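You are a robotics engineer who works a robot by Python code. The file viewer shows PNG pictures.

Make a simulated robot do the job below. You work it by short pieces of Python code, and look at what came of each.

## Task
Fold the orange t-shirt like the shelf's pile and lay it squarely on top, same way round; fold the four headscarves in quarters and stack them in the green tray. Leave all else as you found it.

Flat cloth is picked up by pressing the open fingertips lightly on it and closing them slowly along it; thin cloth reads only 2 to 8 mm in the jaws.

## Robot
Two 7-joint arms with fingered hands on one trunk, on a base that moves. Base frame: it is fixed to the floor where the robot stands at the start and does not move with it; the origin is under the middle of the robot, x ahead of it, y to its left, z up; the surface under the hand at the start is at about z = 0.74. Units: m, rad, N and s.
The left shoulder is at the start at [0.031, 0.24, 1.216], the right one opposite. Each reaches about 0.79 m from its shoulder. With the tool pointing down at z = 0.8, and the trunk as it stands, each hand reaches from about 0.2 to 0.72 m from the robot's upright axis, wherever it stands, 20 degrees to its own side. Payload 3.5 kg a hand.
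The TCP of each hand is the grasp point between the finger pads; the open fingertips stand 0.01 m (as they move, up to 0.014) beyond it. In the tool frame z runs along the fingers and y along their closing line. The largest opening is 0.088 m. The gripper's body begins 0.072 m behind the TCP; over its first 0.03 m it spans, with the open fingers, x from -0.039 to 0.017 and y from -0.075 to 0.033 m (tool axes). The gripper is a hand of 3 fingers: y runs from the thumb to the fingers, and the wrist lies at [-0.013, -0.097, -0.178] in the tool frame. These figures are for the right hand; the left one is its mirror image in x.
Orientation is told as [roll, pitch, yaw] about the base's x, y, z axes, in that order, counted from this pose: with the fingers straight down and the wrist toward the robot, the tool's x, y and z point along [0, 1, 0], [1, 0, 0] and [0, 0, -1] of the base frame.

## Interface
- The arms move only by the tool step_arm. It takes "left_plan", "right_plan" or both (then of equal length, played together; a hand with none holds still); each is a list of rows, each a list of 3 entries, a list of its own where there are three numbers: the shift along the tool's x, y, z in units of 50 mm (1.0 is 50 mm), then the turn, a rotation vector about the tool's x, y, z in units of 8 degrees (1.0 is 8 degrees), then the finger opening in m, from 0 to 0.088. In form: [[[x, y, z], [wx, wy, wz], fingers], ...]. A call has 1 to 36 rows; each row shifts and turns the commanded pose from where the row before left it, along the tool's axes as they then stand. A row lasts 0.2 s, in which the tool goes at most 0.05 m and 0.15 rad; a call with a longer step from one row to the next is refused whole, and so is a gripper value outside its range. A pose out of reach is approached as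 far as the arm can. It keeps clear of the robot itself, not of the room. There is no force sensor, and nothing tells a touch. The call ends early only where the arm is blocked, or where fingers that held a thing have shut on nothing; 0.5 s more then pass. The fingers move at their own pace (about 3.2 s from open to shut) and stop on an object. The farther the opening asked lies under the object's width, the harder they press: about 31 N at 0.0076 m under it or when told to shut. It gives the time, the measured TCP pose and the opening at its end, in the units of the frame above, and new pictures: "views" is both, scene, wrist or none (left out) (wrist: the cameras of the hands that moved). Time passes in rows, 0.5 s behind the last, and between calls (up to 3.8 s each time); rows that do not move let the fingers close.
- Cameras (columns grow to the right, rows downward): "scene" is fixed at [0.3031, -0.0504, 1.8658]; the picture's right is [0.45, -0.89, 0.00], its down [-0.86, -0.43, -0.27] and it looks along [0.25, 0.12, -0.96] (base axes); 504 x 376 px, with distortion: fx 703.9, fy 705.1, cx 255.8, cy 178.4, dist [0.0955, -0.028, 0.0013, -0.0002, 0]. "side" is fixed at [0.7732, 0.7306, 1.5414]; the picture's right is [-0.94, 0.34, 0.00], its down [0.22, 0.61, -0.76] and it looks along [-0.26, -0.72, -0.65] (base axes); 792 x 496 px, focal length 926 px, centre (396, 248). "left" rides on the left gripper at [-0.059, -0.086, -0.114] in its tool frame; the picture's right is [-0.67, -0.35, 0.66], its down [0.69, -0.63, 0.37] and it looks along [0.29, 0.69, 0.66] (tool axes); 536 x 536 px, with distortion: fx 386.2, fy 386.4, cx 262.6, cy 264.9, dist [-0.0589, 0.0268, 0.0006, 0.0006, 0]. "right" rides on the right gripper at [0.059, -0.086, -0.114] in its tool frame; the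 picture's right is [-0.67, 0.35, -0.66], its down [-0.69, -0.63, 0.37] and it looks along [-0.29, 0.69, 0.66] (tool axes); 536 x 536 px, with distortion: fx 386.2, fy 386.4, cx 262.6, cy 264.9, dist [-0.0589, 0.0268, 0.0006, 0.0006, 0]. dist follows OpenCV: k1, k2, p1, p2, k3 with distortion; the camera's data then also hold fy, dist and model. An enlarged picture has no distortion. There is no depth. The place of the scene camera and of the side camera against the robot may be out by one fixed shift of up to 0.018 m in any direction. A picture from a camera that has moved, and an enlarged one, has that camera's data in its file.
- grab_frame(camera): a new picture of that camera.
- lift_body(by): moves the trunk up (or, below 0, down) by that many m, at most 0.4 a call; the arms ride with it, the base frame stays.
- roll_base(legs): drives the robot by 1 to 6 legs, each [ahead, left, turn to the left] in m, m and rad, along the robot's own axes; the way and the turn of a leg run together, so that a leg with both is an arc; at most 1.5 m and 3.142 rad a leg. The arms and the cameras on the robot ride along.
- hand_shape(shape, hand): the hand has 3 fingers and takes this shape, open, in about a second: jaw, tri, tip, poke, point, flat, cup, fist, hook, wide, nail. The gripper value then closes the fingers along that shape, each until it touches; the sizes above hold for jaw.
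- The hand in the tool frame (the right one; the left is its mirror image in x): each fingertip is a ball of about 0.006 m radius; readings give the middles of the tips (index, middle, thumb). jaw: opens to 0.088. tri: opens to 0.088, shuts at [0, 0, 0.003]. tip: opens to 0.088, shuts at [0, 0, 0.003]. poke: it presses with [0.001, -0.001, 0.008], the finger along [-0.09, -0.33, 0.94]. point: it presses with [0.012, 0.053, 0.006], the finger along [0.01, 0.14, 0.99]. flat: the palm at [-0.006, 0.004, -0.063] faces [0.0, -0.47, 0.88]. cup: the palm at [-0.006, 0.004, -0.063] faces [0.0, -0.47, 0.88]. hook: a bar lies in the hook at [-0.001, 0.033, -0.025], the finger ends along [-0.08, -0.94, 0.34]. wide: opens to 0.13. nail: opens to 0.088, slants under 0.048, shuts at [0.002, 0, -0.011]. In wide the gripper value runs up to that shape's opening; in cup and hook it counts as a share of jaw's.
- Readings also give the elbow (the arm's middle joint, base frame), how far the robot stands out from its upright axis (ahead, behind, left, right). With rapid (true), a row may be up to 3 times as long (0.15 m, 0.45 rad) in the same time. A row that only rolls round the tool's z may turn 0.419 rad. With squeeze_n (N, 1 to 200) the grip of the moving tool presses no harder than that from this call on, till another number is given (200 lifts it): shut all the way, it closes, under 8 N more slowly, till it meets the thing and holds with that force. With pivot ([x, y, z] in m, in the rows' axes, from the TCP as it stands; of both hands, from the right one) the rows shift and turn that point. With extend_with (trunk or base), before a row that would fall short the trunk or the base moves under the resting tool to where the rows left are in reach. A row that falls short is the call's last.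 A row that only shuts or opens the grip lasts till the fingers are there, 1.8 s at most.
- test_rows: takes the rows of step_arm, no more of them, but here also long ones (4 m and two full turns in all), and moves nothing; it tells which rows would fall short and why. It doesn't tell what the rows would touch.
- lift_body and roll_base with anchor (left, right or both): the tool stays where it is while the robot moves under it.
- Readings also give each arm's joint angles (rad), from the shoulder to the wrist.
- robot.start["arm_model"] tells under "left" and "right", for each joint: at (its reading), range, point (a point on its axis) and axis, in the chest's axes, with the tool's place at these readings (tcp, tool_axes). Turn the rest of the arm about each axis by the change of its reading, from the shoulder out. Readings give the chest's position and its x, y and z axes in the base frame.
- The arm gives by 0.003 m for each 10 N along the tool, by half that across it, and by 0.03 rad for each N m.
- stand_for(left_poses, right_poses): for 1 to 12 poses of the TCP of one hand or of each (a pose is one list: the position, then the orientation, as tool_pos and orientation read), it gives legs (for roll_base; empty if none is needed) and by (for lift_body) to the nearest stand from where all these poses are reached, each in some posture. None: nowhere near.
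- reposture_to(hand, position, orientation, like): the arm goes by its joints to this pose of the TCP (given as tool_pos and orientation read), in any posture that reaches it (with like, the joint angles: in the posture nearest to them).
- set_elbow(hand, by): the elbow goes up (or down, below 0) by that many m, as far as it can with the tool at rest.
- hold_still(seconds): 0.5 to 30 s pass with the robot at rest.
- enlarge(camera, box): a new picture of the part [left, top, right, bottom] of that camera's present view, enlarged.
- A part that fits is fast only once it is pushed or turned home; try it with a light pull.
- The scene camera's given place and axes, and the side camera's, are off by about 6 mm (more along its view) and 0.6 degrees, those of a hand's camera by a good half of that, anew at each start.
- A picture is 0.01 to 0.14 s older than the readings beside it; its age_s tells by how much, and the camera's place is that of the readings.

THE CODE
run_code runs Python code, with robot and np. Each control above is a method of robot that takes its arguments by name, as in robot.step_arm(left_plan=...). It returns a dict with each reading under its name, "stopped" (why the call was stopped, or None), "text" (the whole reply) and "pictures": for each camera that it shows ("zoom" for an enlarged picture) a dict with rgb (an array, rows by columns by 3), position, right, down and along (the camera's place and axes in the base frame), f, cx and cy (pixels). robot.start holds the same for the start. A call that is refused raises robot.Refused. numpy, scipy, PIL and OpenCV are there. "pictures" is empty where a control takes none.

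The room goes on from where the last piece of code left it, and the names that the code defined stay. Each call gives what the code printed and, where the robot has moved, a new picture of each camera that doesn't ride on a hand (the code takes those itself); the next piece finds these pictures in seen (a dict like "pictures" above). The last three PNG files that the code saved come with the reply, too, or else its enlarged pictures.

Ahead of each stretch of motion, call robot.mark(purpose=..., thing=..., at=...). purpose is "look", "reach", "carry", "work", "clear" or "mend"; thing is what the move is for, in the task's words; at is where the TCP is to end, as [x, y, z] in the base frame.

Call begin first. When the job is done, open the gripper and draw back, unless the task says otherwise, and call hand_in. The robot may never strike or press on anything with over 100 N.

Request:
begin()

```text
The code runs in /workdir/runs/start0.
time: 0.0
left_tool_pos: [0.3667, 0.1711, 0.9064]
left_orientation: [0.0, 0.002, 0.0]
left_gripper_width: 0.0877
left_shape: jaw
left_fingertips: [[-0.005, 0.0485, 0.002], [0.0089, 0.0503, 0.0028], [-0.0005, -0.0503, 0.0008]]
left_joint angles: [-0.007, -0.136, -0.166, 2.36, 0.466, -2.028, 0.695]
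left_elbow: [0.037, 0.195, 0.917]
right_tool_pos: [0.3637, -0.1781, 0.8669]
right_orientation: [0.0, 0.002, -0.002]
right_gripper_width: 0.0876
right_shape: jaw
right_fingertips: [[0.005, 0.049, 0.0012], [-0.009, 0.0507, 0.0034], [0.0011, -0.0506, 0.0009]]
right_joint angles: [-0.075, 0.007, -0.216, 2.29, 0.442, -1.829, 0.728]
right_elbow: [0.015, -0.237, 0.914]
trunk travel left (down, up): [-0.293, 0.161]
robot x, y, heading: [-0.0, -0.0002, 0.001]
stands out: [0.43, 0.23, 0.3, 0.3]
chest position: [-0.0077, -0.0001, 1.2179]
chest axes: [[0.9975, 0.0, -0.0712], [0.0, 1.0, 0.0001], [0.0712, -0.0001, 0.9975]]
at 0 s; pictures: scene, side
```

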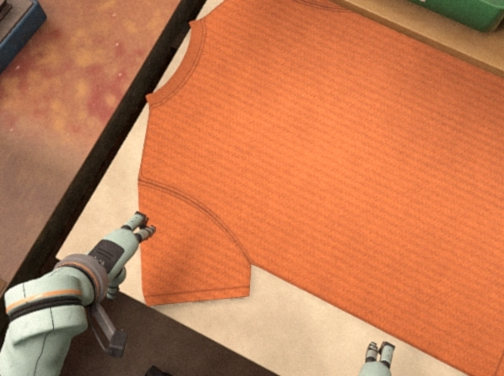

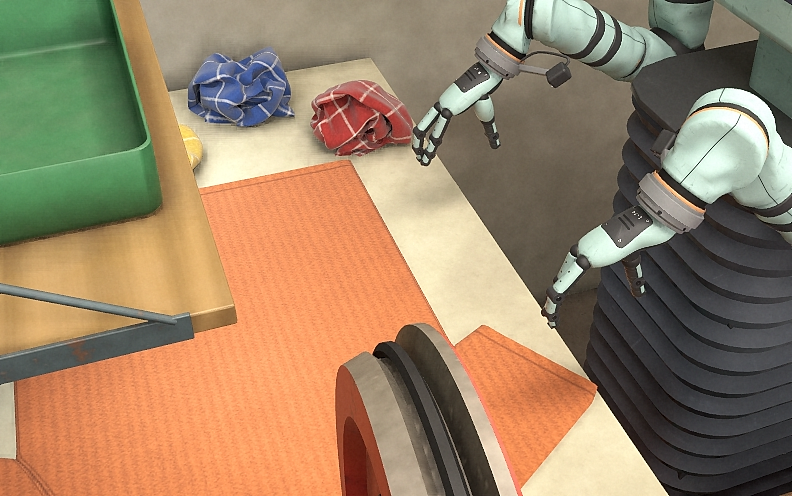

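```python
from PIL import Image
import json
print(robot.start.keys())
print(robot.start['text'])
print(robot.start['arm_model'])
for c in ['left','right']:
    r=robot.grab_frame(camera=c)
    p=r['pictures'][c]
    Image.fromarray(p['rgb']).save(f'{c}.png')
    print({k:v for k,v in p.items() if k!='rgb'})
for c in ['scene','side']:
    p=robot.start['pictures'][c]
    print({k:v for k,v in p.items() if k!='rgb'})
```

```text
dict_keys(['stopped', 'text', 'time', 'left_tool_pos', 'left_orientation', 'left_gripper_width', 'left_shape', 'left_fingertips', 'left_joint angles', 'left_elbow', 'right_tool_pos', 'right_orientation', 'right_gripper_width', 'right_shape', 'right_fingertips', 'right_joint angles', 'right_elbow', 'trunk travel left (down, up)', 'robot x, y, heading', 'stands out', 'chest position', 'chest axes', 'pictures', 'arm_model'])
time: 0.0
left_tool_pos: [0.3667, 0.1711, 0.9064]
left_orientation: [0.0, 0.002, 0.0]
left_gripper_width: 0.0877
left_shape: jaw
left_fingertips: [[-0.005, 0.0485, 0.002], [0.0089, 0.0503, 0.0028], [-0.0005, -0.0503, 0.0008]]
left_joint angles: [-0.007, -0.136, -0.166, 2.36, 0.466, -2.028, 0.695]
left_elbow: [0.037, 0.195, 0.917]
right_tool_pos: [0.3637, -0.1781, 0.8669]
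right_orientation: [0.0, 0.002, -0.002]
right_gripper_width: 0.0876
right_shape: jaw
right_fingertips: [[0.005, 0.049, 0.0012], [-0.009, 0.0507, 0.0034], [0.0011, -0.0506, 0.0009]]
right_joint angles: [-0.075, 0.007, -0.216, 2.29, 0.442, -1.829, 0.728]
right_elbow: [0.015, -0.237, 0.914]
trunk travel left (down, up): [-0.293, 0.161]
robot x, y, heading: [-0.0, -0.0002, 0.001]
stands out: [0.43, 0.23, 0.3, 0.3]
chest position: [-0.0077, -0.0001, 1.2179]
chest axes: [[0.9975, 0.0, -0.0712], [0.0, 1.0, 0.0001], [0.0712, -0.0001, 0.9975]]
{'left': {'at': [-0.00663, -0.13544, -0.16581, 2.35986, 0.46653, -2.02772, 0.69412], 'range': [[-1.15192, 2.96706], [-0.40143, 2.56563], [-2.56563, 2.56563], [0.03491, 2.51327], [-2.86234, 2.86234], [-2.86234, 2.86234], [-3.00197, 3.00197]], 'point': [[0.0388, 0.1732, 0.0011], [0.0387, 0.2405, 0.0011], [0.0382, 0.2283, -0.0884], [0.0657, 0.1952, -0.2968], [0.1497, 0.1874, -0.2512], [0.2855, 0.184, -0.1121], [0.3216, 0.184, -0.1536]], 'axis': [[0.0003, -0.9554, -0.2954], [1.0, 0.0019, -0.0054], [0.0051, 0.1352, 0.9908], [-0.1625, -0.9775, 0.1343], [-0.6987, 0.0179, -0.7152], [-0.7465, -0.6653, 0.0133], [-0.6566, 0.0, 0.7542]], 'slides': [False, False, False, False, False, False, False], 'tcp': [0.3947, 0.1713, -0.2827], 'tool_axes': [[0.0004, 1.0, 0.0004], [0.9975, -0.0004, 0.0705], [0.0705, 0.0003, -0.9975]]}, 'right': {'at': [-0.07435, 0.00698, -0.21677, 2.28935, 0.44087, -1.8298, 0.7285], 'range': [[-1.15192, 2.96706], [-0.40143, 2.56563], [-2.56563, 2.56563], [0.03491, 2.51327], [-2.86234, 2.86234], [-2.86234, 2.86234], [-3.00197, 3.00197]], 'point': [[0.0388, -0.1729, 0.0011], [0.0373, -0.2402, 0.0012], [0.031, -0.2408, -0.0889], [0.0444, -0.2365, -0.3012], [0.1331, -0.2193, -0.269], [0.2853, -0.1902, -0.1516], [0.3214, -0.1903, -0.1931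]], 'axis': [[-0.0003, -0.9553, 0.2956], [-0.9973, 0.022, 0.0701], [-0.0703, -0.0062, -0.9975], [0.1935, -0.9811, -0.0075], [0.7829, 0.1498, 0.6038], [0.7616, -0.6481, 0.0016], [0.6564, -0.0023, -0.7544]], 'slides': [False, False, False, False, False, False, False], 'tcp': [0.3945, -0.1779, -0.3222], 'tool_axes': [[0.0025, 1.0, -0.0008], [0.9975, -0.0025, 0.0702], [0.0702, -0.001, -0.9975]]}}
{'position': array([0.2807, 0.1123, 1.0192]), 'right': array([-0.3499, -0.6694, -0.6554]), 'down': array([-0.6299,  0.686 , -0.3643]), 'along': array([ 0.6934,  0.2853, -0.6617]), 'f': 386.2, 'cx': 262.6, 'cy': 264.9, 'fy': 386.4, 'dist': array([-0.0589,  0.0268,  0.0006,  0.0006,  0.    ]), 'model': 'radial', 'age_s': 0.101}
{'position': array([ 0.2787, -0.1185,  0.9806]), 'right': array([ 0.3484, -0.6703,  0.6552]), 'down': array([-0.6317, -0.6843, -0.3641]), 'along': array([ 0.6925, -0.2871, -0.6619]), 'f': 386.2, 'cx': 262.6, 'cy': 264.9, 'fy': 386.4, 'dist': array([-0.0589,  0.0268,  0.0006,  0.0006,  0.    ]), 'model': 'radial', 'age_s': 0.1}
{'position': array([ 0.3031, -0.0504,  1.8658]), 'right': array([ 0.4508, -0.8926,  0.    ]), 'down': array([-0.8583, -0.4335, -0.2748]), 'along': array([ 0.2453,  0.1239, -0.9615]), 'f': 703.9, 'cx': 255.8, 'cy': 178.4, 'fy': 705.1, 'dist': array([ 0.0955, -0.028 ,  0.0013, -0.0002,  0.    ]), 'model': 'radial', 'age_s': 0.125}
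{'position': array([0.7732, 0.7306, 1.5414]), 'right': array([-0.9408,  0.339 ,  0.    ]), 'down': array([ 0.2193,  0.6086, -0.7625]), 'along': array([-0.2585, -0.7174, -0.647 ]), 'f': 925.5, 'cx': 396.0, 'cy': 248.0, 'age_s': 0.101}
at 0 s; pictures: left.png, right.png
```

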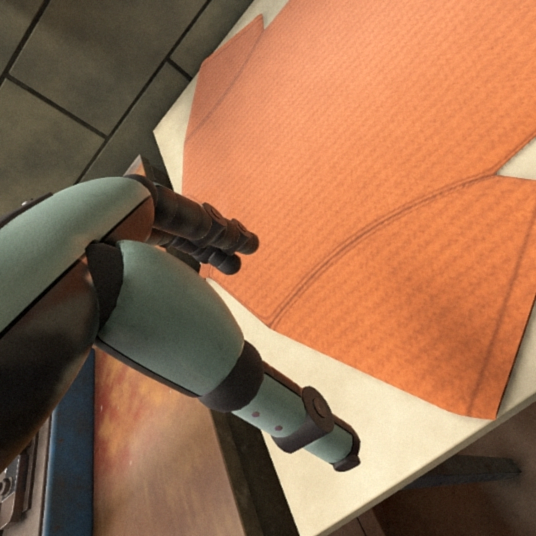

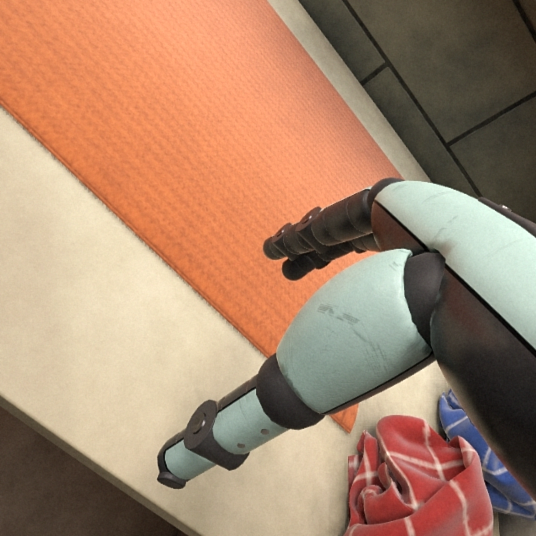

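```python
import cv2
from scipy.spatial.transform import Rotation as Rot
np.set_printoptions(precision=4,suppress=True,linewidth=150)
def K_of(p):
    return np.array([[p['f'],0,p['cx']],[0,p.get('fy',p['f']),p['cy']],[0,0,1.]]), np.array(p.get('dist',np.zeros(5)),float)
def ray(p,u,v):
    K,d=K_of(p)
    x,y=cv2.undistortPoints(np.array([[[u,v]]],float),K,d)[0,0]
    r=x*np.array(p['right'])+y*np.array(p['down'])+np.array(p['along'])
    return r/np.linalg.norm(r)
def px2w(p,u,v,z=0.74):
    r=ray(p,u,v); o=np.array(p['position'])
    return o+r*(z-o[2])/r[2]
def w2px(p,P):
    P=np.atleast_2d(np.array(P,float))-np.array(p['position'])
    X=P@np.array(p['right']);Y=P@np.array(p['down']);Z=P@np.array(p['along'])
    K,d=K_of(p)
    x=X/Z;y=Y/Z;r2=x*x+y*y
    rad=1+d[0]*r2+d[1]*r2**2+d[4]*r2**3
    xd=x*rad+2*d[2]*x*y+d[3]*(r2+2*x*x); yd=y*rad+d[2]*(r2+2*y*y)+2*d[3]*x*y
    uv=np.stack([K[0,0]*xd+K[0,2],K[1,1]*yd+K[1,2]],1)
    uv[(Z<0.02)|(r2>1.6)]=-1e4
    return uv
def tri(obs):
    A=np.zeros((3,3));b=np.zeros(3)
    for p,u,v in obs:
        r=ray(p,u,v);M=np.eye(3)-np.outer(r,r);A+=M;b+=M@np.array(p['position'])
    P=np.linalg.solve(A,b)
    res=[np.linalg.norm(np.cross(P-np.array(p['position']),ray(p,u,v))) for p,u,v in obs]
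    return P,np.array(res)
def ortho(p,z=0.74,xr=(0.2,1.25),yr=(-0.85,0.6),s=700,grid=True,step=0.1):
    H=int(round((xr[1]-xr[0])*s));W=int(round((yr[1]-yr[0])*s))
    xs=xr[1]-(np.arange(H)+.5)/s; ys=yr[1]-(np.arange(W)+.5)/s
    XX,YY=np.meshgrid(xs,ys,indexing='ij')
    uv=w2px(p,np.stack([XX.ravel(),YY.ravel(),np.full(XX.size,z)],1)).astype(np.float32)
    im=cv2.remap(np.ascontiguousarray(p['rgb']),uv[:,0].reshape(H,W),uv[:,1].reshape(H,W),cv2.INTER_LINEAR)
    if grid: im=addgrid(im,xr,yr,s,step)
    return im
def addgrid(im,xr,yr,s,step=0.1):
    im=im.copy();H,W=im.shape[:2];ov=im.copy()
    for x in np.arange(np.ceil(xr[0]/step-1e-6)*step,xr[1],step):
        r=int((xr[1]-x)*s);cv2.line(ov,(0,r),(W,r),(0,255,255),1);cv2.putText(im,'%.2f'%x,(2,r-2),0,0.4,(255,255,255),1);cv2.putText(ov,'%.2f'%x,(2,r-2),0,0.4,(255,255,255),1)
    for y in np.arange(np.ceil(yr[0]/step-1e-6)*step,yr[1],step):
        c=int((yr[1]-y)*s);cv2.line(ov,(c,0),(c,H),(0,255,255),1);cv2.putText(im,'%.2f'%y,(c+2,12),0,0.4,(255,255,255),1);cv2.putText(ov,'%.2f'%y,(c+2,12),0,0.4,(255,255,255),1)
    return cv2.addWeighted(ov,0.35,im,0.65,0)
def save(im,n): Image.fromarray(np.ascontiguousarray(im)).save(n)
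def grab(c): return robot.grab_frame(camera=c)['pictures'][c]
def zoom(c,box): return robot.enlarge(camera=c,box=list(box))['pictures']['zoom']
P0={c:grab(c) for c in ['scene','side','left','right']}
save(ortho(P0['scene']),'a.png');save(ortho(P0['side']),'b.png')
l=ortho(P0['left'],grid=False);r=ortho(P0['right'],grid=False)
m=np.where((l.sum(2)>0)[...,None],l,r)
save(addgrid(m,(0.2,1.25),(-0.85,0.6),700),'c.png')
```

```text
at 0 s; pictures: a.png, b.png, c.png
```

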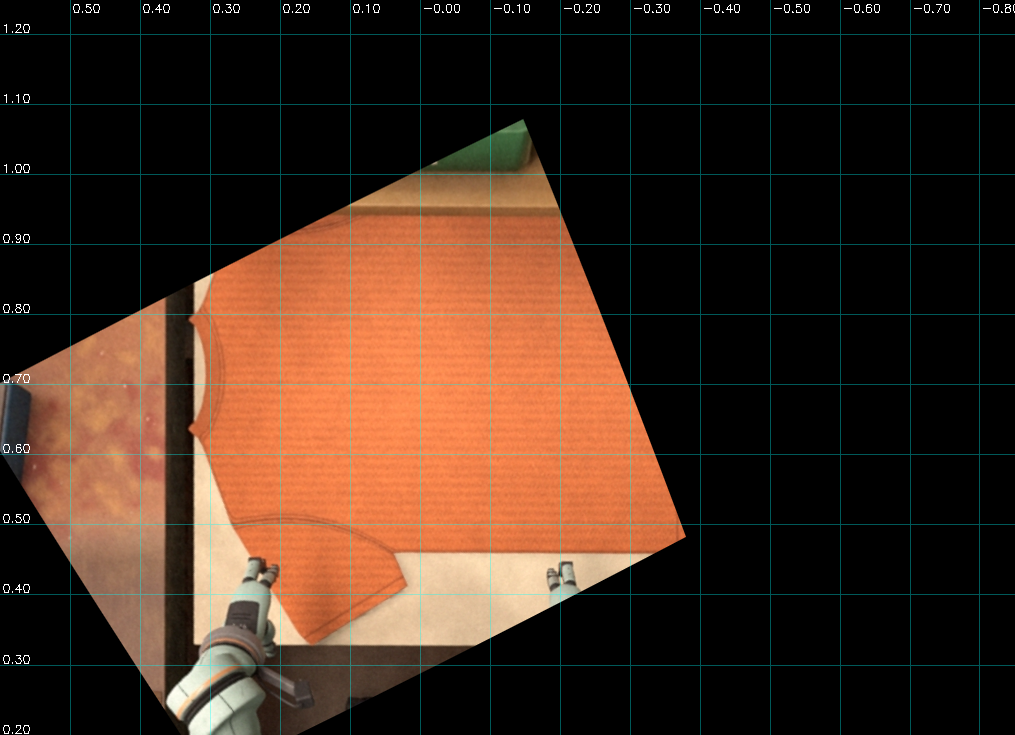

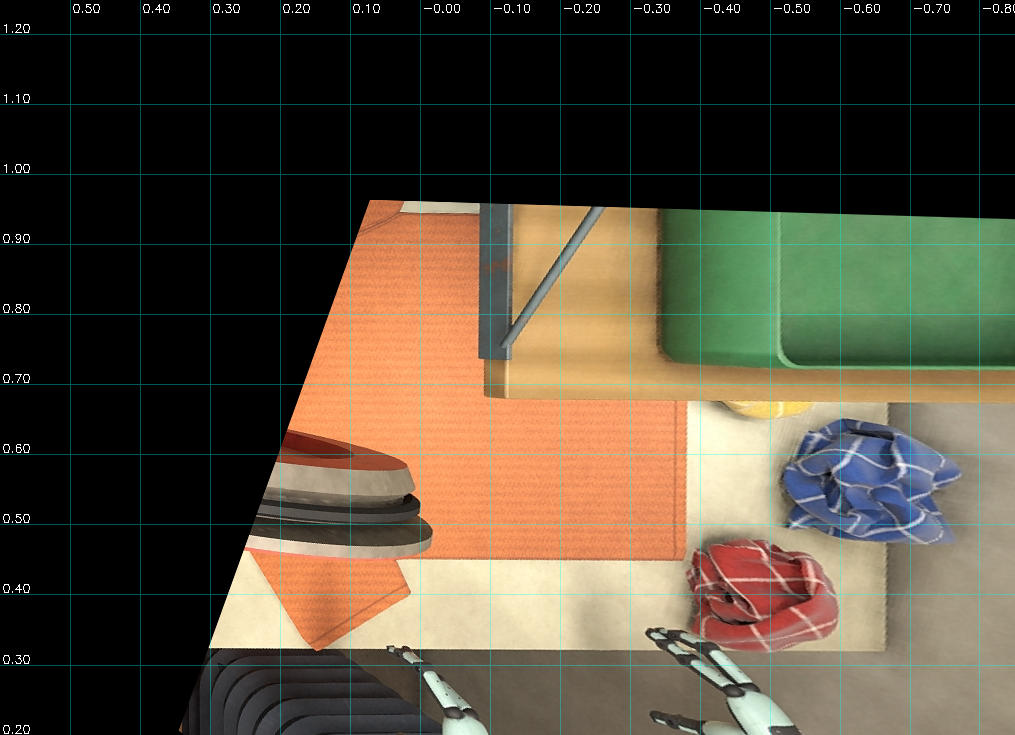

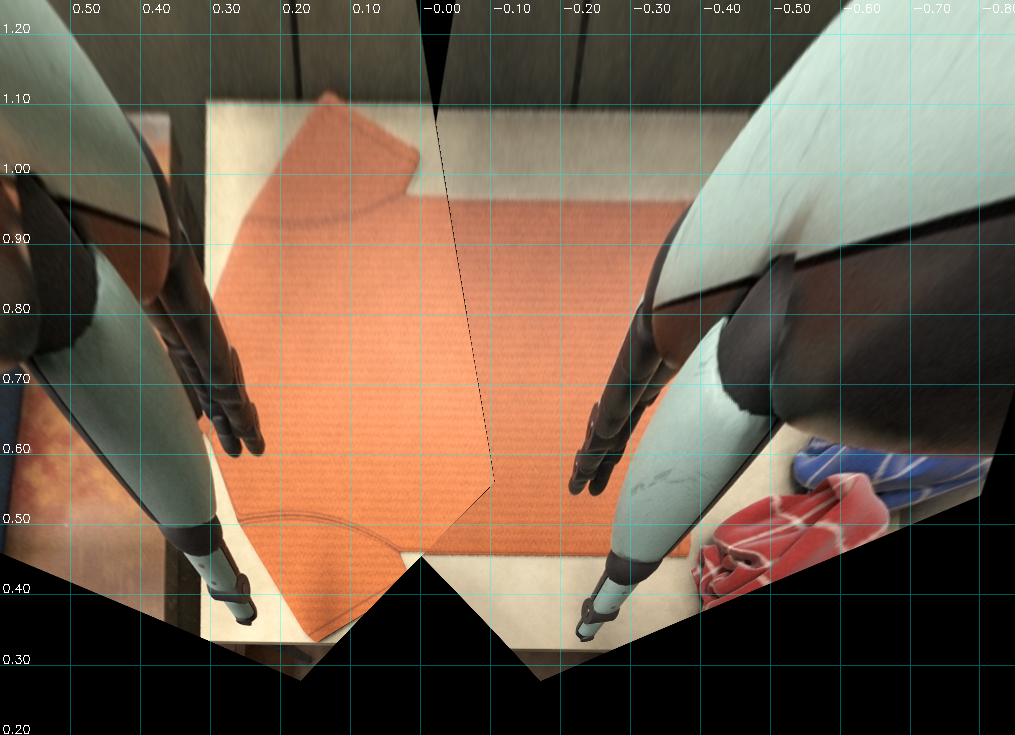

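```python
z1=zoom('side',(150,20,450,210)); save(z1['rgb'],'a.png')
z2=zoom('scene',(330,0,504,130)); save(z2['rgb'],'b.png')
z3=zoom('scene',(90,0,290,150)); save(z3['rgb'],'c.png')
print({k:v for k,v in z1.items() if k!='rgb'},z1['rgb'].shape)
print(z2['rgb'].shape)
for x in [0.8,0.9,1.0,1.1]:
  for pit in [0,-0.5,-0.9]:
    r=robot.stand_for(left_poses=[[x,0.15,0.745,0,pit,0]],right_poses=[[x,-0.3,0.745,0,pit,0]])
    print(x,pit,r['text'])
```

```text
{'position': array([0.7732, 0.7306, 1.5414]), 'right': array([-0.9408,  0.339 ,  0.    ]), 'down': array([ 0.2193,  0.6086, -0.7625]), 'along': array([-0.2585, -0.7174, -0.647 ]), 'f': 2416.2, 'cx': 646.6, 'cy': 595.2, 'age_s': 0.101} (496, 792, 3)
(376, 504, 3)
0.8 0 legs: [[0.15, 0.0, 0.0]]
by: -0.2
0.8 -0.5 legs: [[0.075, 0.0, 0.0]]
by: -0.2
0.8 -0.9 legs: [[0.075, 0.0, 0.0]]
by: -0.2
0.9 0 legs: [[0.225, -0.075, 0.0]]
by: -0.2
0.9 -0.5 legs: [[0.225, 0.0, 0.0]]
by: -0.2
0.9 -0.9 legs: [[0.225, 0.0, 0.0]]
by: -0.2
1.0 0 legs: None
by: None
1.0 -0.5 legs: [[0.225, -0.075, 0.0]]
by: -0.2
1.0 -0.9 legs: [[0.225, -0.075, 0.0]]
by: -0.2
1.1 0 legs: None
by: None
1.1 -0.5 legs: None
by: None
1.1 -0.9 legs: None
by: None
at 0 s; pictures: scene, side, a.png, b.png, c.png
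```

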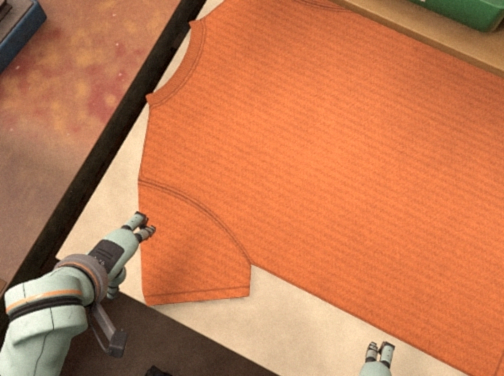

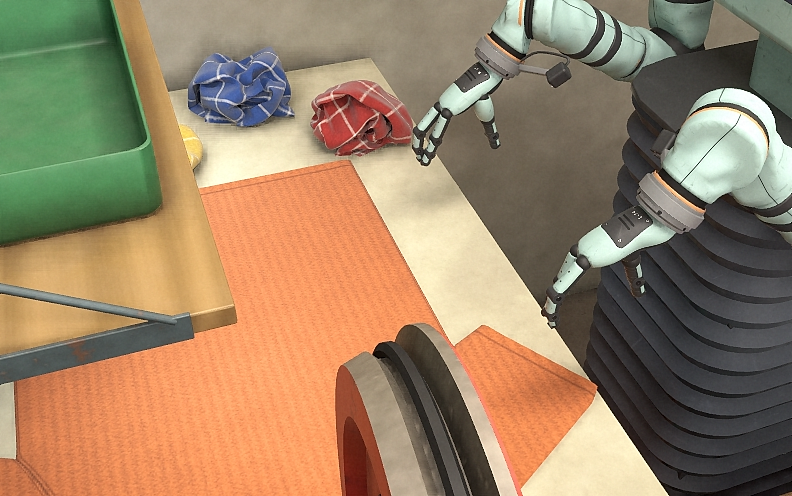

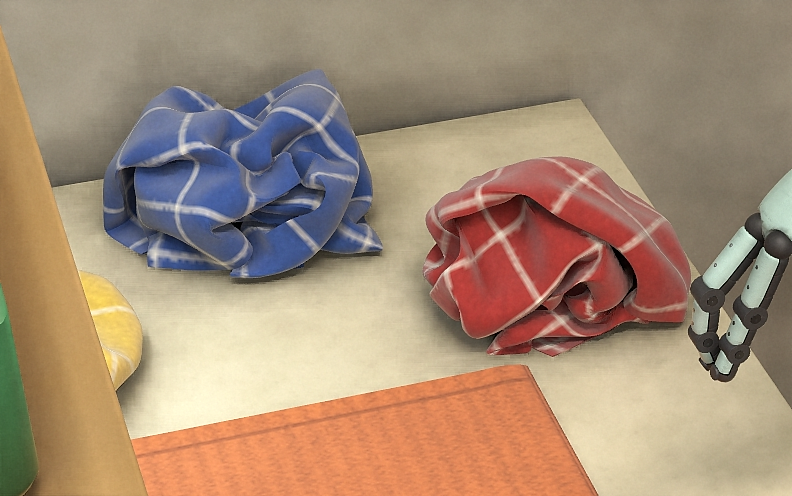

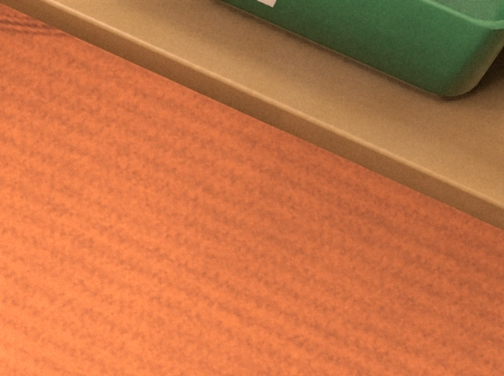

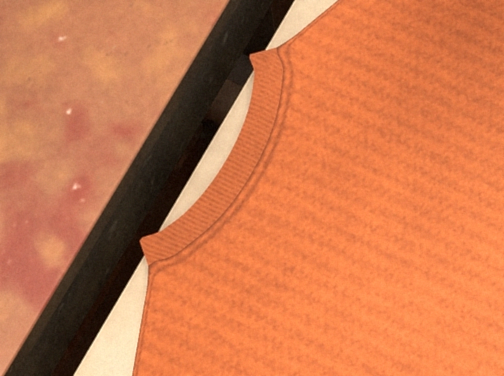

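```python
from scipy.spatial.transform import Slerp
R0=np.array([[0,1,0],[1,0,0],[0,0,-1.]])
def RR(o): return Rot.from_euler('xyz',o).as_matrix()@R0
def OO(R): return Rot.from_matrix(R@R0.T).as_euler('xyz')
S={'last':robot.start}
def upd(r):
    if 'left_tool_pos' in r: S['last']=r
    return r
def cur(h):
    r=S['last']; return np.array(r[h+'_tool_pos'],float),RR(r[h+'_orientation']),float(r[h+'_gripper_width'])
G={'left':0.088,'right':0.088}
def asR(o): 
    o=np.array(o,float); return o if o.shape==(3,3) else RR(o)
def rows_from(h,poses,start=None):
    p,R,_=cur(h) if start is None else start
    rows=[]
    for q,Q,g in poses:
        q=np.array(q,float);Q=asR(Q)
        d=R.T@(q-p)/0.05; w=Rot.from_matrix(R.T@Q).as_rotvec()/np.radians(8)
        rows.append([[float(x) for x in d],[float(x) for x in w],float(np.clip(g,0,0.13))])
        p,R=q,Q
    return rows
def seg(a,b,n):
    p,R,g=a;q,Q,k=b;Q=asR(Q);R=asR(R);p=np.array(p,float);q=np.array(q,float)
    w=Rot.from_matrix(R.T@Q).as_rotvec()
    return [(p+(q-p)*t,R@Rot.from_rotvec(w*t).as_matrix(),k) for t in np.arange(1,n+1)/n]
def nseg(a,b,v=0.045,w=0.14):
    d=np.linalg.norm(np.array(b[0])-np.array(a[0]));an=Rot.from_matrix(asR(a[1]).T@asR(b[1])).magnitude()
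    return max(1,int(np.ceil(max(d/v,an/w)-1e-9)))
def build(L=None,Rr=None,v=0.045,w=0.14,starts=None):
    # waypoint lists of (pos,ori,grip[,v]); both lists of equal length are played in step
    W={h:x for h,x in (('left',L),('right',Rr)) if x is not None}
    st={h:(starts[h] if starts else cur(h)) for h in W}
    n=len(next(iter(W.values())));out={h:[] for h in W};a=dict(st)
    for i in range(n):
        k=max(nseg(a[h],W[h][i],W[h][i][3] if len(W[h][i])>3 else v,w) for h in W)
        for h in W:
            b=W[h][i][:3];out[h]+=seg(a[h],b,k);a[h]=(np.array(b[0],float),asR(b[1]),b[2])
    return out
def test(L=None,Rr=None,**k):
    o=build(L,Rr,**k)
    if len(next(iter(o.values())))>36:
        n=len(next(iter(o.values())));idx=np.unique(np.round(np.linspace(0,n-1,36)).astype(int));o={h:[o[h][i] for i in idx] for h in o}
    r=robot.test_rows(**{h+'_plan':rows_from(h,o[h]) for h in o});print(r['text']);return r
def show(r=None):
    r=r or S['last']
    print('t',r['time'],'stopped',r['stopped'],'base',r['robot x, y, heading'],'chest',r['chest position'],'travel',r['trunk travel left (down, up)'])
    for h in ('left','right'): print(' ',h,r[h+'_tool_pos'],r[h+'_orientation'],'w',r[h+'_gripper_width'],'elb',r[h+'_elbow'],'q',r[h+'_joint angles'])
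def play(o,views=None,quiet=False,**kw):
    n=len(next(iter(o.values())));nc=int(np.ceil(n/36));cuts=np.round(np.linspace(0,n,nc+1)).astype(int)
    for a,b in zip(cuts[:-1],cuts[1:]):
        args={h+'_plan':rows_from(h,o[h][a:b]) for h in o}
        if views and b==n: args['views']=views
        r=upd(robot.step_arm(**args,**kw))
        for h in o: G[h]=o[h][b-1][2]
        if r['stopped']: print('STOPPED',r['stopped']);break
    if not quiet: show(r)
    return r
def go(L=None,Rr=None,v=0.045,w=0.14,**kw): return play(build(L,Rr,v=v,w=w),**kw)
CAM={'left':dict(p=[-0.059,-0.086,-0.114]),'right':dict(p=[0.059,-0.086,-0.114])}
for h in CAM:
    p,R,_=cur(h);c=P0[h]
    CAM[h]=dict(p=R.T@(c['position']-p),right=R.T@c['right'],down=R.T@c['down'],along=R.T@c['along'])
    print(h,CAM[h])
def camat(h,pos,ori):
    R=asR(ori);c=dict(P0[h]);c['position']=np.array(pos)+R@CAM[h]['p']
    for k in ('right','down','along'): c[k]=R@CAM[h][k]
    return c
def preview(h,pos,ori,polys):
    c=camat(h,pos,ori);im=P0[h]['rgb'].copy()
    for i,pl in enumerate(polys):
        pl=np.array(pl,float);pts=np.concatenate([np.linspace(pl[j],pl[(j+1)%len(pl)],15) for j in range(len(pl))])
        for u,v in w2px(c,pts):
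            if abs(u)<3000: cv2.circle(im,(int(u),int(v)),2,[(0,0,255),(0,255,0),(255,0,255),(0,0,0)][i%4],-1)
    return im
def rect(x0,x1,y0,y1,z): return [(x0,y0,z),(x0,y1,z),(x1,y1,z),(x1,y0,z)]
polys=[rect(0.75,1.05,-0.6,-0.15,1.18),rect(0.75,1.02,-0.1,0.18,1.2),rect(0.33,1.1,-0.66,-0.39,0.74)]
ims=[preview('right',p,o,polys) for p,o in [((0.55,-0.42,1.36),(0,-0.15,-0.2)),((0.58,-0.42,1.40),(0,0,-0.1)),((0.42,-0.40,1.0),(0,0,-0.5)),((0.55,-0.4,1.40),(0,-0.1,-0.3))]]
save(np.vstack([np.hstack(ims[:2]),np.hstack(ims[2:])]),'a.png')
test(Rr=[((0.45,-0.40,1.03),(0,0,-0.5),0.088),((0.58,-0.42,1.40),(0,-0.1,-0.2),0.088)])
```

```text
left {'p': array([-0.0588, -0.0862, -0.1126]), 'right': array([-0.6694, -0.3486,  0.6561]), 'down': array([ 0.686 , -0.6292,  0.3656]), 'along': array([0.2853, 0.6947, 0.6603])}
right {'p': array([ 0.0594, -0.0853, -0.1135]), 'right': array([-0.6696,  0.3484, -0.6559]), 'down': array([-0.6856, -0.6296,  0.3654]), 'along': array([-0.2857,  0.6944,  0.6605])}
every row is in reach
right fingertips at the last pose, as now bent (base frame): [[0.627, -0.424, 1.405], [0.626, -0.438, 1.404], [0.53, -0.409, 1.396]]
at 0 s; pictures: scene, side, a.png
```

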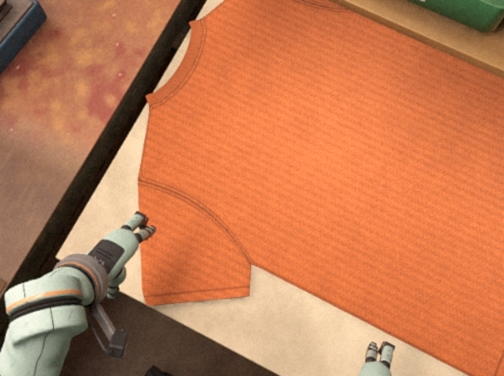

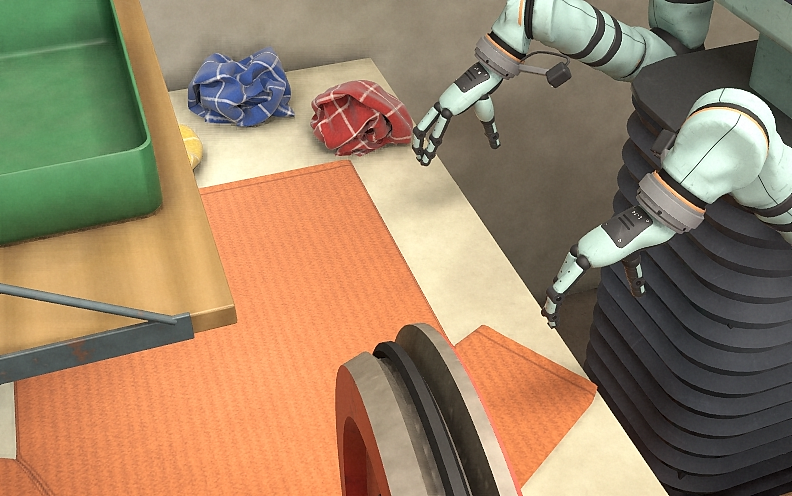

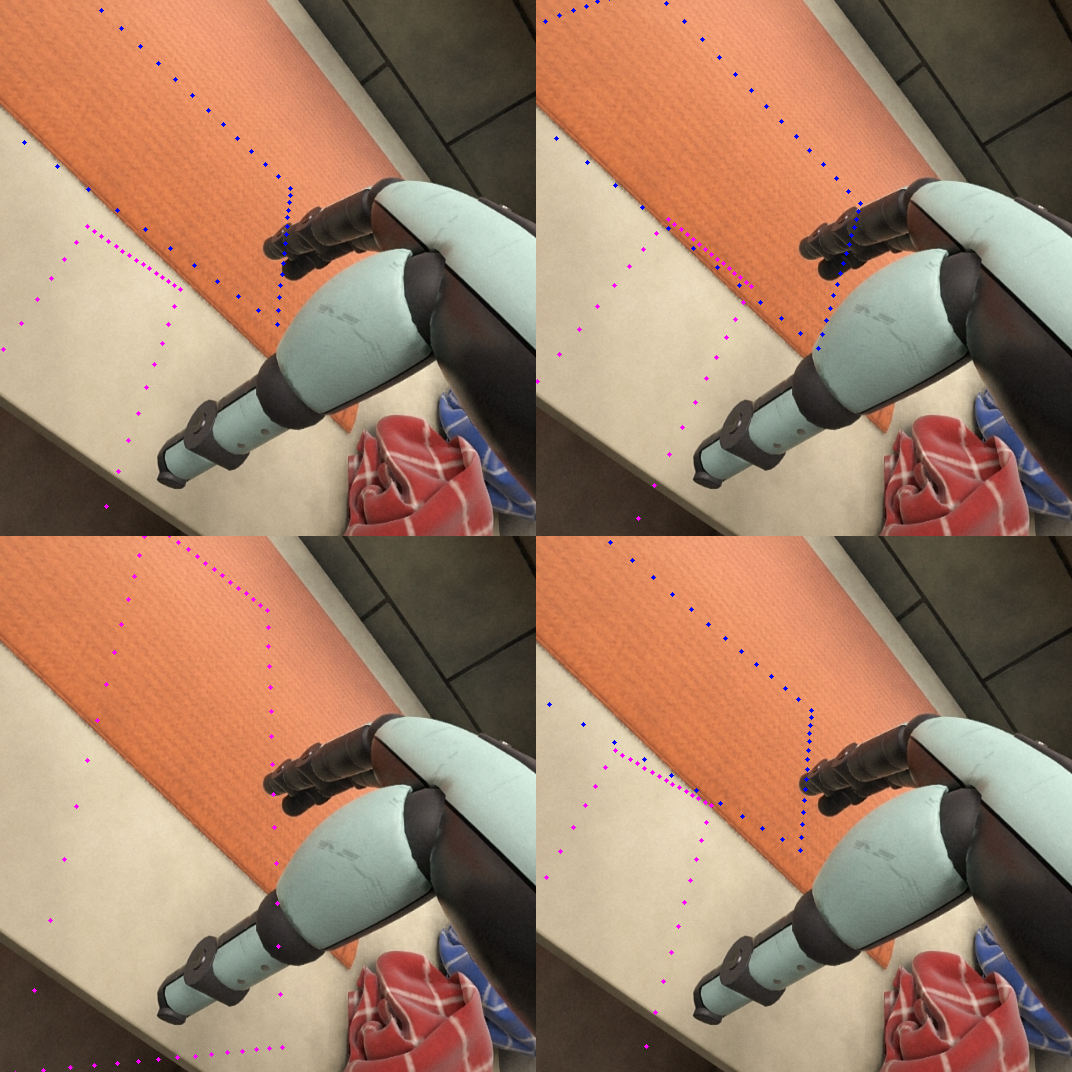

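```python
robot.mark(purpose='look',thing="the shelf's pile",at=[0.55,-0.38,1.40])
r=go(Rr=[((0.42,-0.36,1.02),(0,0,-0.5),0.088)],views='wrist')
V1=r['pictures']['right'];save(V1['rgb'],'a.png')
save(ortho(V1,xr=(0.25,1.2),yr=(-0.9,-0.1),s=800),'b.png')
```

```text
t 2.5 stopped None base [-0.0, -0.0002, 0.001] chest [-0.0069, -0.0003, 1.2179] travel [-0.293, 0.161]
  left [0.3669, 0.171, 0.9062] [0.002, 0.004, 0.0] w 0.0877 elb [0.036, 0.195, 0.917] q [-0.007, -0.136, -0.166, 2.361, 0.466, -2.03, 0.695]
  right [0.4194, -0.3592, 1.0213] [0.0, 0.0, -0.499] w 0.0877 elb [0.183, -0.285, 0.955] q [0.476, 0.159, 0.393, 2.278, 1.162, -2.862, 1.412]
at 2 s; pictures: scene, side, a.png, b.png
```

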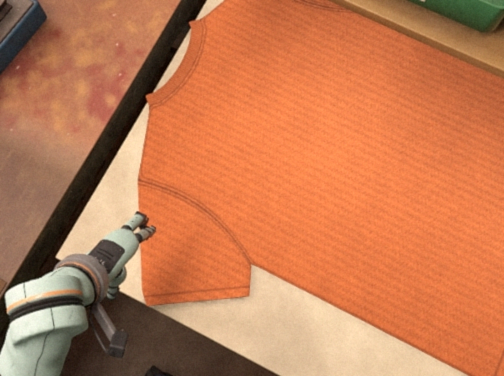

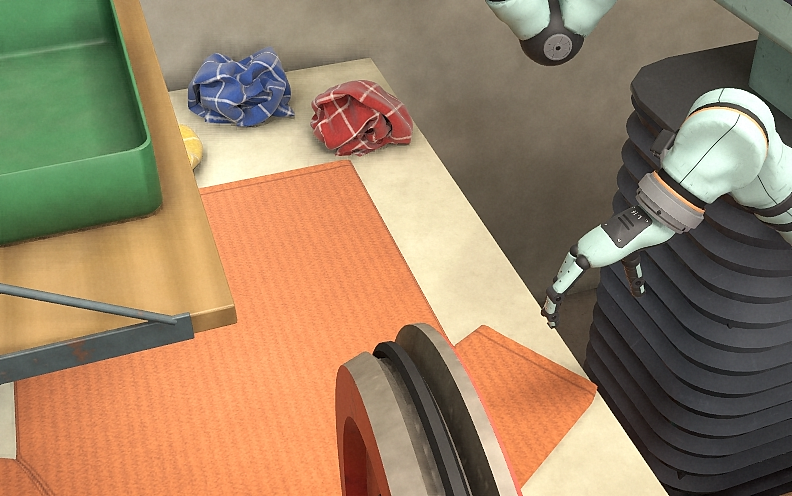

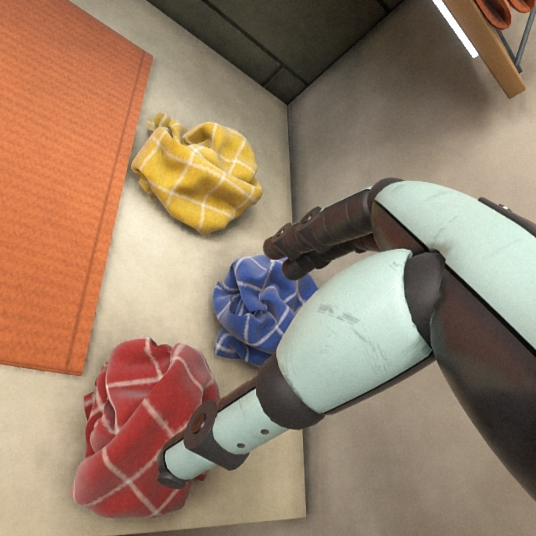

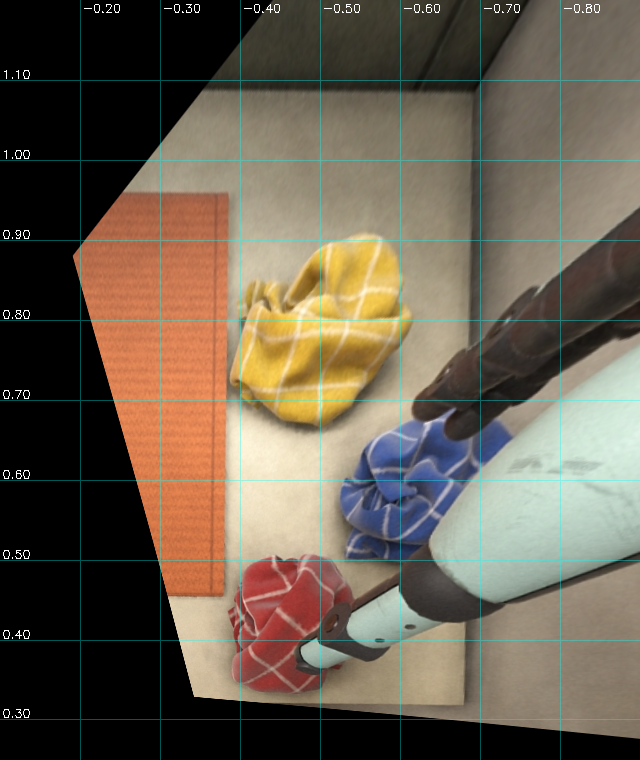

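```python
z=zoom('right',(400,0,536,136));save(z['rgb'],'a.png')
print(V1['position'])
for uv in [(510,97),(524,90),(476,55),(435,0),(445,0),(470,0)]:
    print(uv,ray(V1,*uv))
z=zoom('right',(110,90,290,270));save(z['rgb'],'b.png');ZY=z
z=zoom('right',(50,320,260,530));save(z['rgb'],'c.png');ZR=z
```

```text
[ 0.3728 -0.266   1.1348]
(510, 97) [ 0.6714 -0.7392 -0.0519]
(524, 90) [ 0.6703 -0.7417 -0.0261]
(476, 55) [ 0.7491 -0.6592 -0.0662]
(435, 0) [ 0.8329 -0.5479 -0.0777]
(445, 0) [ 0.8266 -0.5591 -0.0636]
(470, 0) [ 0.8101 -0.5856 -0.0293]
at 2 s; pictures: a.png, b.png, c.png
```

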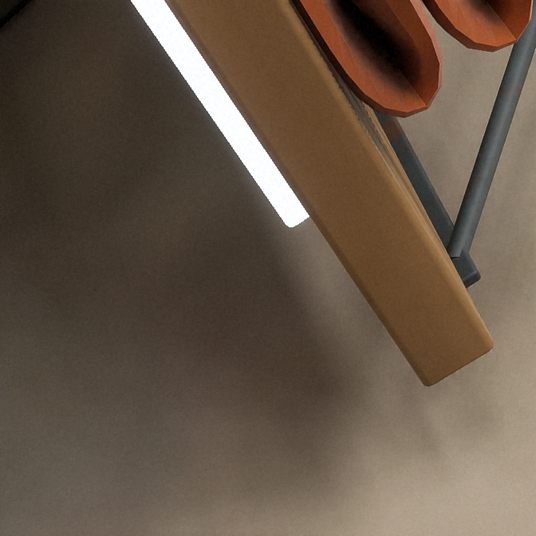

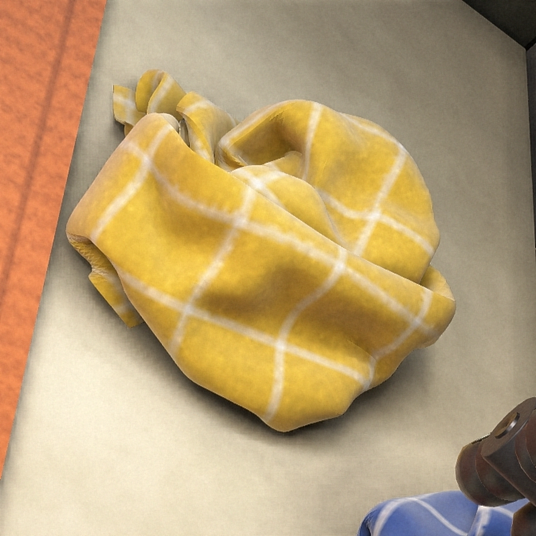

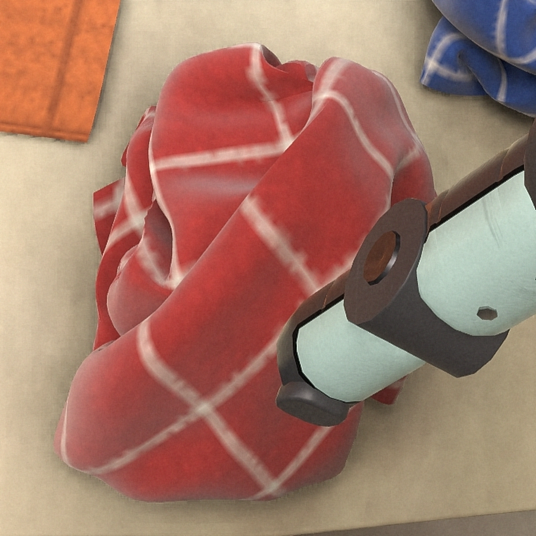

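```python
t=test(Rr=[((0.57,-0.40,1.40),(0,-0.1,-0.25),0.088)])
if 'every row is in reach' in t['text']:
    r=go(Rr=[((0.57,-0.40,1.40),(0,-0.1,-0.25),0.088)],views='wrist')
    V2=r['pictures']['right'];save(V2['rgb'],'a.png')
    save(ortho(V2,z=1.17,xr=(0.6,1.2),yr=(-0.75,0.1),s=1000),'b.png')
```

```text
every row is in reach
right fingertips at the last pose, as now bent (base frame): [[0.618, -0.408, 1.404], [0.615, -0.422, 1.403], [0.521, -0.388, 1.395]]
t 5.0 stopped None base [-0.0, -0.0002, 0.001] chest [-0.0066, -0.001, 1.2175] travel [-0.293, 0.161]
  left [0.3665, 0.1706, 0.9064] [0.002, 0.002, 0.0] w 0.0877 elb [0.036, 0.195, 0.917] q [-0.009, -0.136, -0.166, 2.365, 0.468, -2.032, 0.695]
  right [0.5693, -0.401, 1.4008] [0.0, -0.096, -0.251] w 0.0877 elb [0.337, -0.266, 1.336] q [1.854, 0.454, 0.777, 1.005, 0.37, -2.485, 0.602]
at 5 s; pictures: scene, side, a.png, b.png
```

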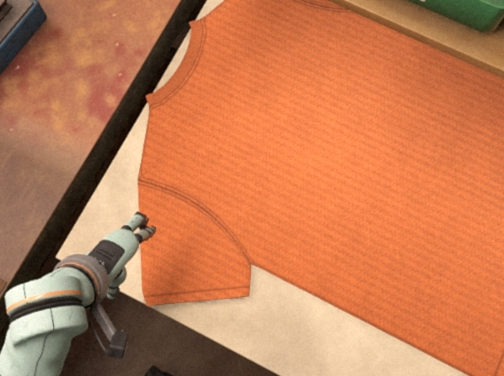

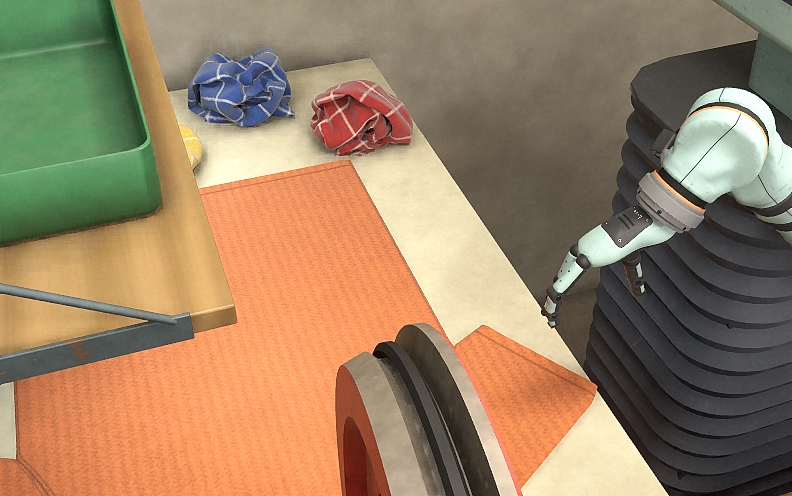

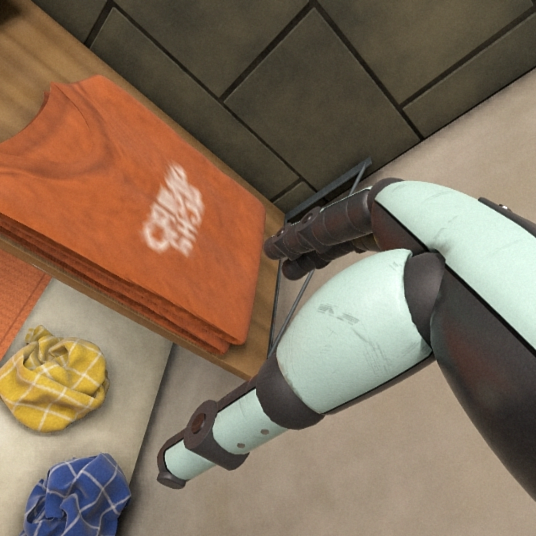

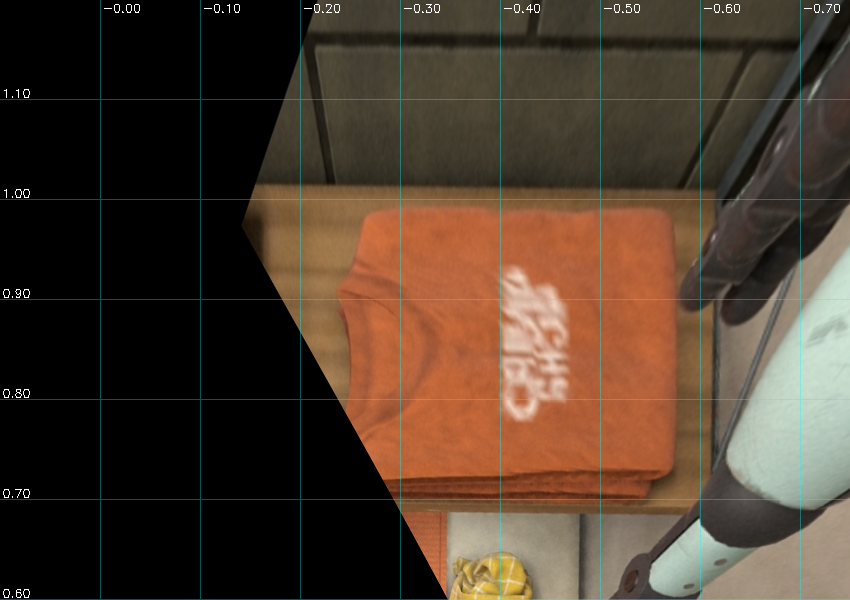

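```python
Z2=zoom('right',(0,50,320,370));save(Z2['rgb'],'a.png')
Z2b=zoom('right',(140,250,280,390));save(Z2b['rgb'],'b.png')
Z2c=zoom('right',(0,316,220,536));save(Z2c['rgb'],'c.png')
```

```text
at 5 s; pictures: a.png, b.png, c.png
```

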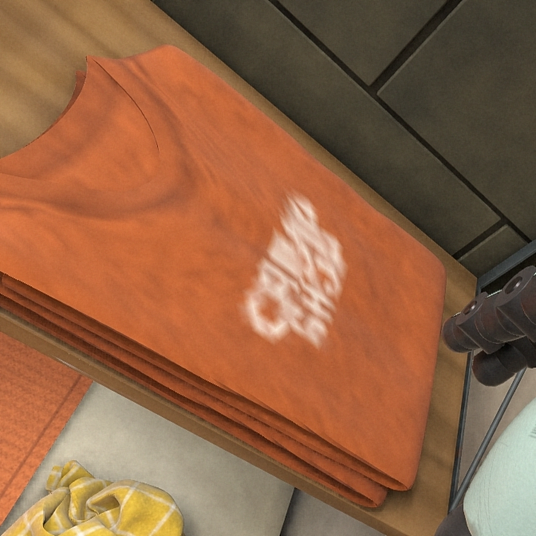

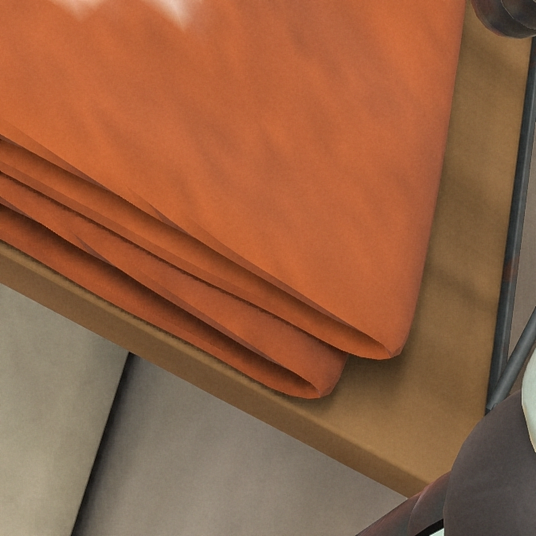

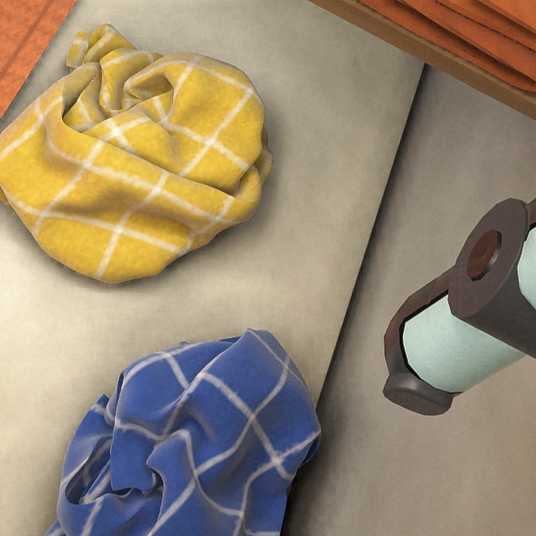

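```python
# shelf front top edge: line along y
def xz_line(obs):
    A=[];b=[]
    for p,u,v in obs:
        r=ray(p,u,v);o=p['position'];n=np.array([r[2],-r[0]]);n/=np.linalg.norm(n);A.append(n);b.append(n@o[[0,2]])
    return np.linalg.lstsq(np.array(A),np.array(b),rcond=None)[0]
print('shelf top edge',xz_line([(V1,524,90),(Z2b,250,388)]), 'bottom',xz_line([(V1,510,97),(Z2b,250,410)]))
print('fixed cams',xz_line([(P0['scene'],450,52),(P0['side'],236,307)]))
for zz in (1.15,1.16,1.17):
    print(zz,[px2w(Z2,*uv,zz)[:2] for uv in [(412,482),(445,268),(172,45),(86,57),(0,272),(62,112)]])
print('shelf',[px2w(Z2,*uv,1.122)[:2] for uv in [(476,282),(450,505),(150,0),(380,506)]])
print(robot.stand_for(left_poses=[[-0.6,0.15,0.745,0,0,0]],right_poses=[[-0.6,-0.3,0.745,0,0,0]])['text'])
print(robot.stand_for(left_poses=[[0.5,1.5,0.745,0,0,0]])['text'])
for pit in (0,-0.5,-1.0,-1.4):
  for z in (1.18,1.4):
    print(pit,z,robot.stand_for(left_poses=[[0.99,-0.28,z,0,pit,0]],right_poses=[[0.99,-0.55,z,0,pit,0]])['text'].replace('\n',' '))
polys=[rect(0.72,1.08,-0.2,0.3,1.12),rect(0.75,1.02,-0.1,0.18,1.2),rect(0.33,1.1,0.36,0.9,0.74),rect(0.5,0.75,0.45,0.5,1.25)]
ims=[preview('right',p,o,polys) for p,o in [((0.56,-0.15,1.38),(0,-0.1,0.3)),((0.54,-0.10,1.38),(0,-0.1,0.55)),((0.5,-0.15,1.38),(0,-0.1,0.7)),((0.45,-0.2,1.2),(0,-0.1,1.0))]]
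save(np.vstack([np.hstack(ims[:2]),np.hstack(ims[2:])]),'a.png')
```

```text
shelf top edge [0.7226 1.1212] bottom [0.7231 1.1077]
fixed cams [0.7245 1.1278]
1.15 [array([ 0.7494, -0.5876]), array([ 1.0146, -0.586 ]), array([ 1.0142, -0.2644]), array([ 0.9317, -0.2309]), array([ 0.733 , -0.2795]), array([ 0.8689, -0.2452])]
1.16 [array([ 0.7422, -0.58  ]), array([ 0.9999, -0.5785]), array([ 0.9994, -0.2659]), array([ 0.9193, -0.2334]), array([ 0.7262, -0.2806]), array([ 0.8583, -0.2473])]
1.17 [array([ 0.7349, -0.5725]), array([ 0.9852, -0.571 ]), array([ 0.9847, -0.2675]), array([ 0.9069, -0.2359]), array([ 0.7194, -0.2817]), array([ 0.8477, -0.2494])]
shelf [array([ 1.0749, -0.6572]), array([ 0.7688, -0.6551]), array([ 1.0893, -0.2236]), array([ 0.7337, -0.5805])]
legs: [[-0.375, 0.0, 0.0]]
by: -0.1
legs: None
by: None
0 1.18 legs: None by: None
0 1.4 legs: None by: None
-0.5 1.18 legs: None by: None
-0.5 1.4 legs: None by: None
-1.0 1.18 legs: [[0.225, -0.375, 0.0]] by: -0.2
-1.0 1.4 legs: None by: None
-1.4 1.18 legs: [[0.225, -0.375, 0.0]] by: -0.2
-1.4 1.4 legs: None by: None
at 5 s; pictures: scene, side, a.png
```

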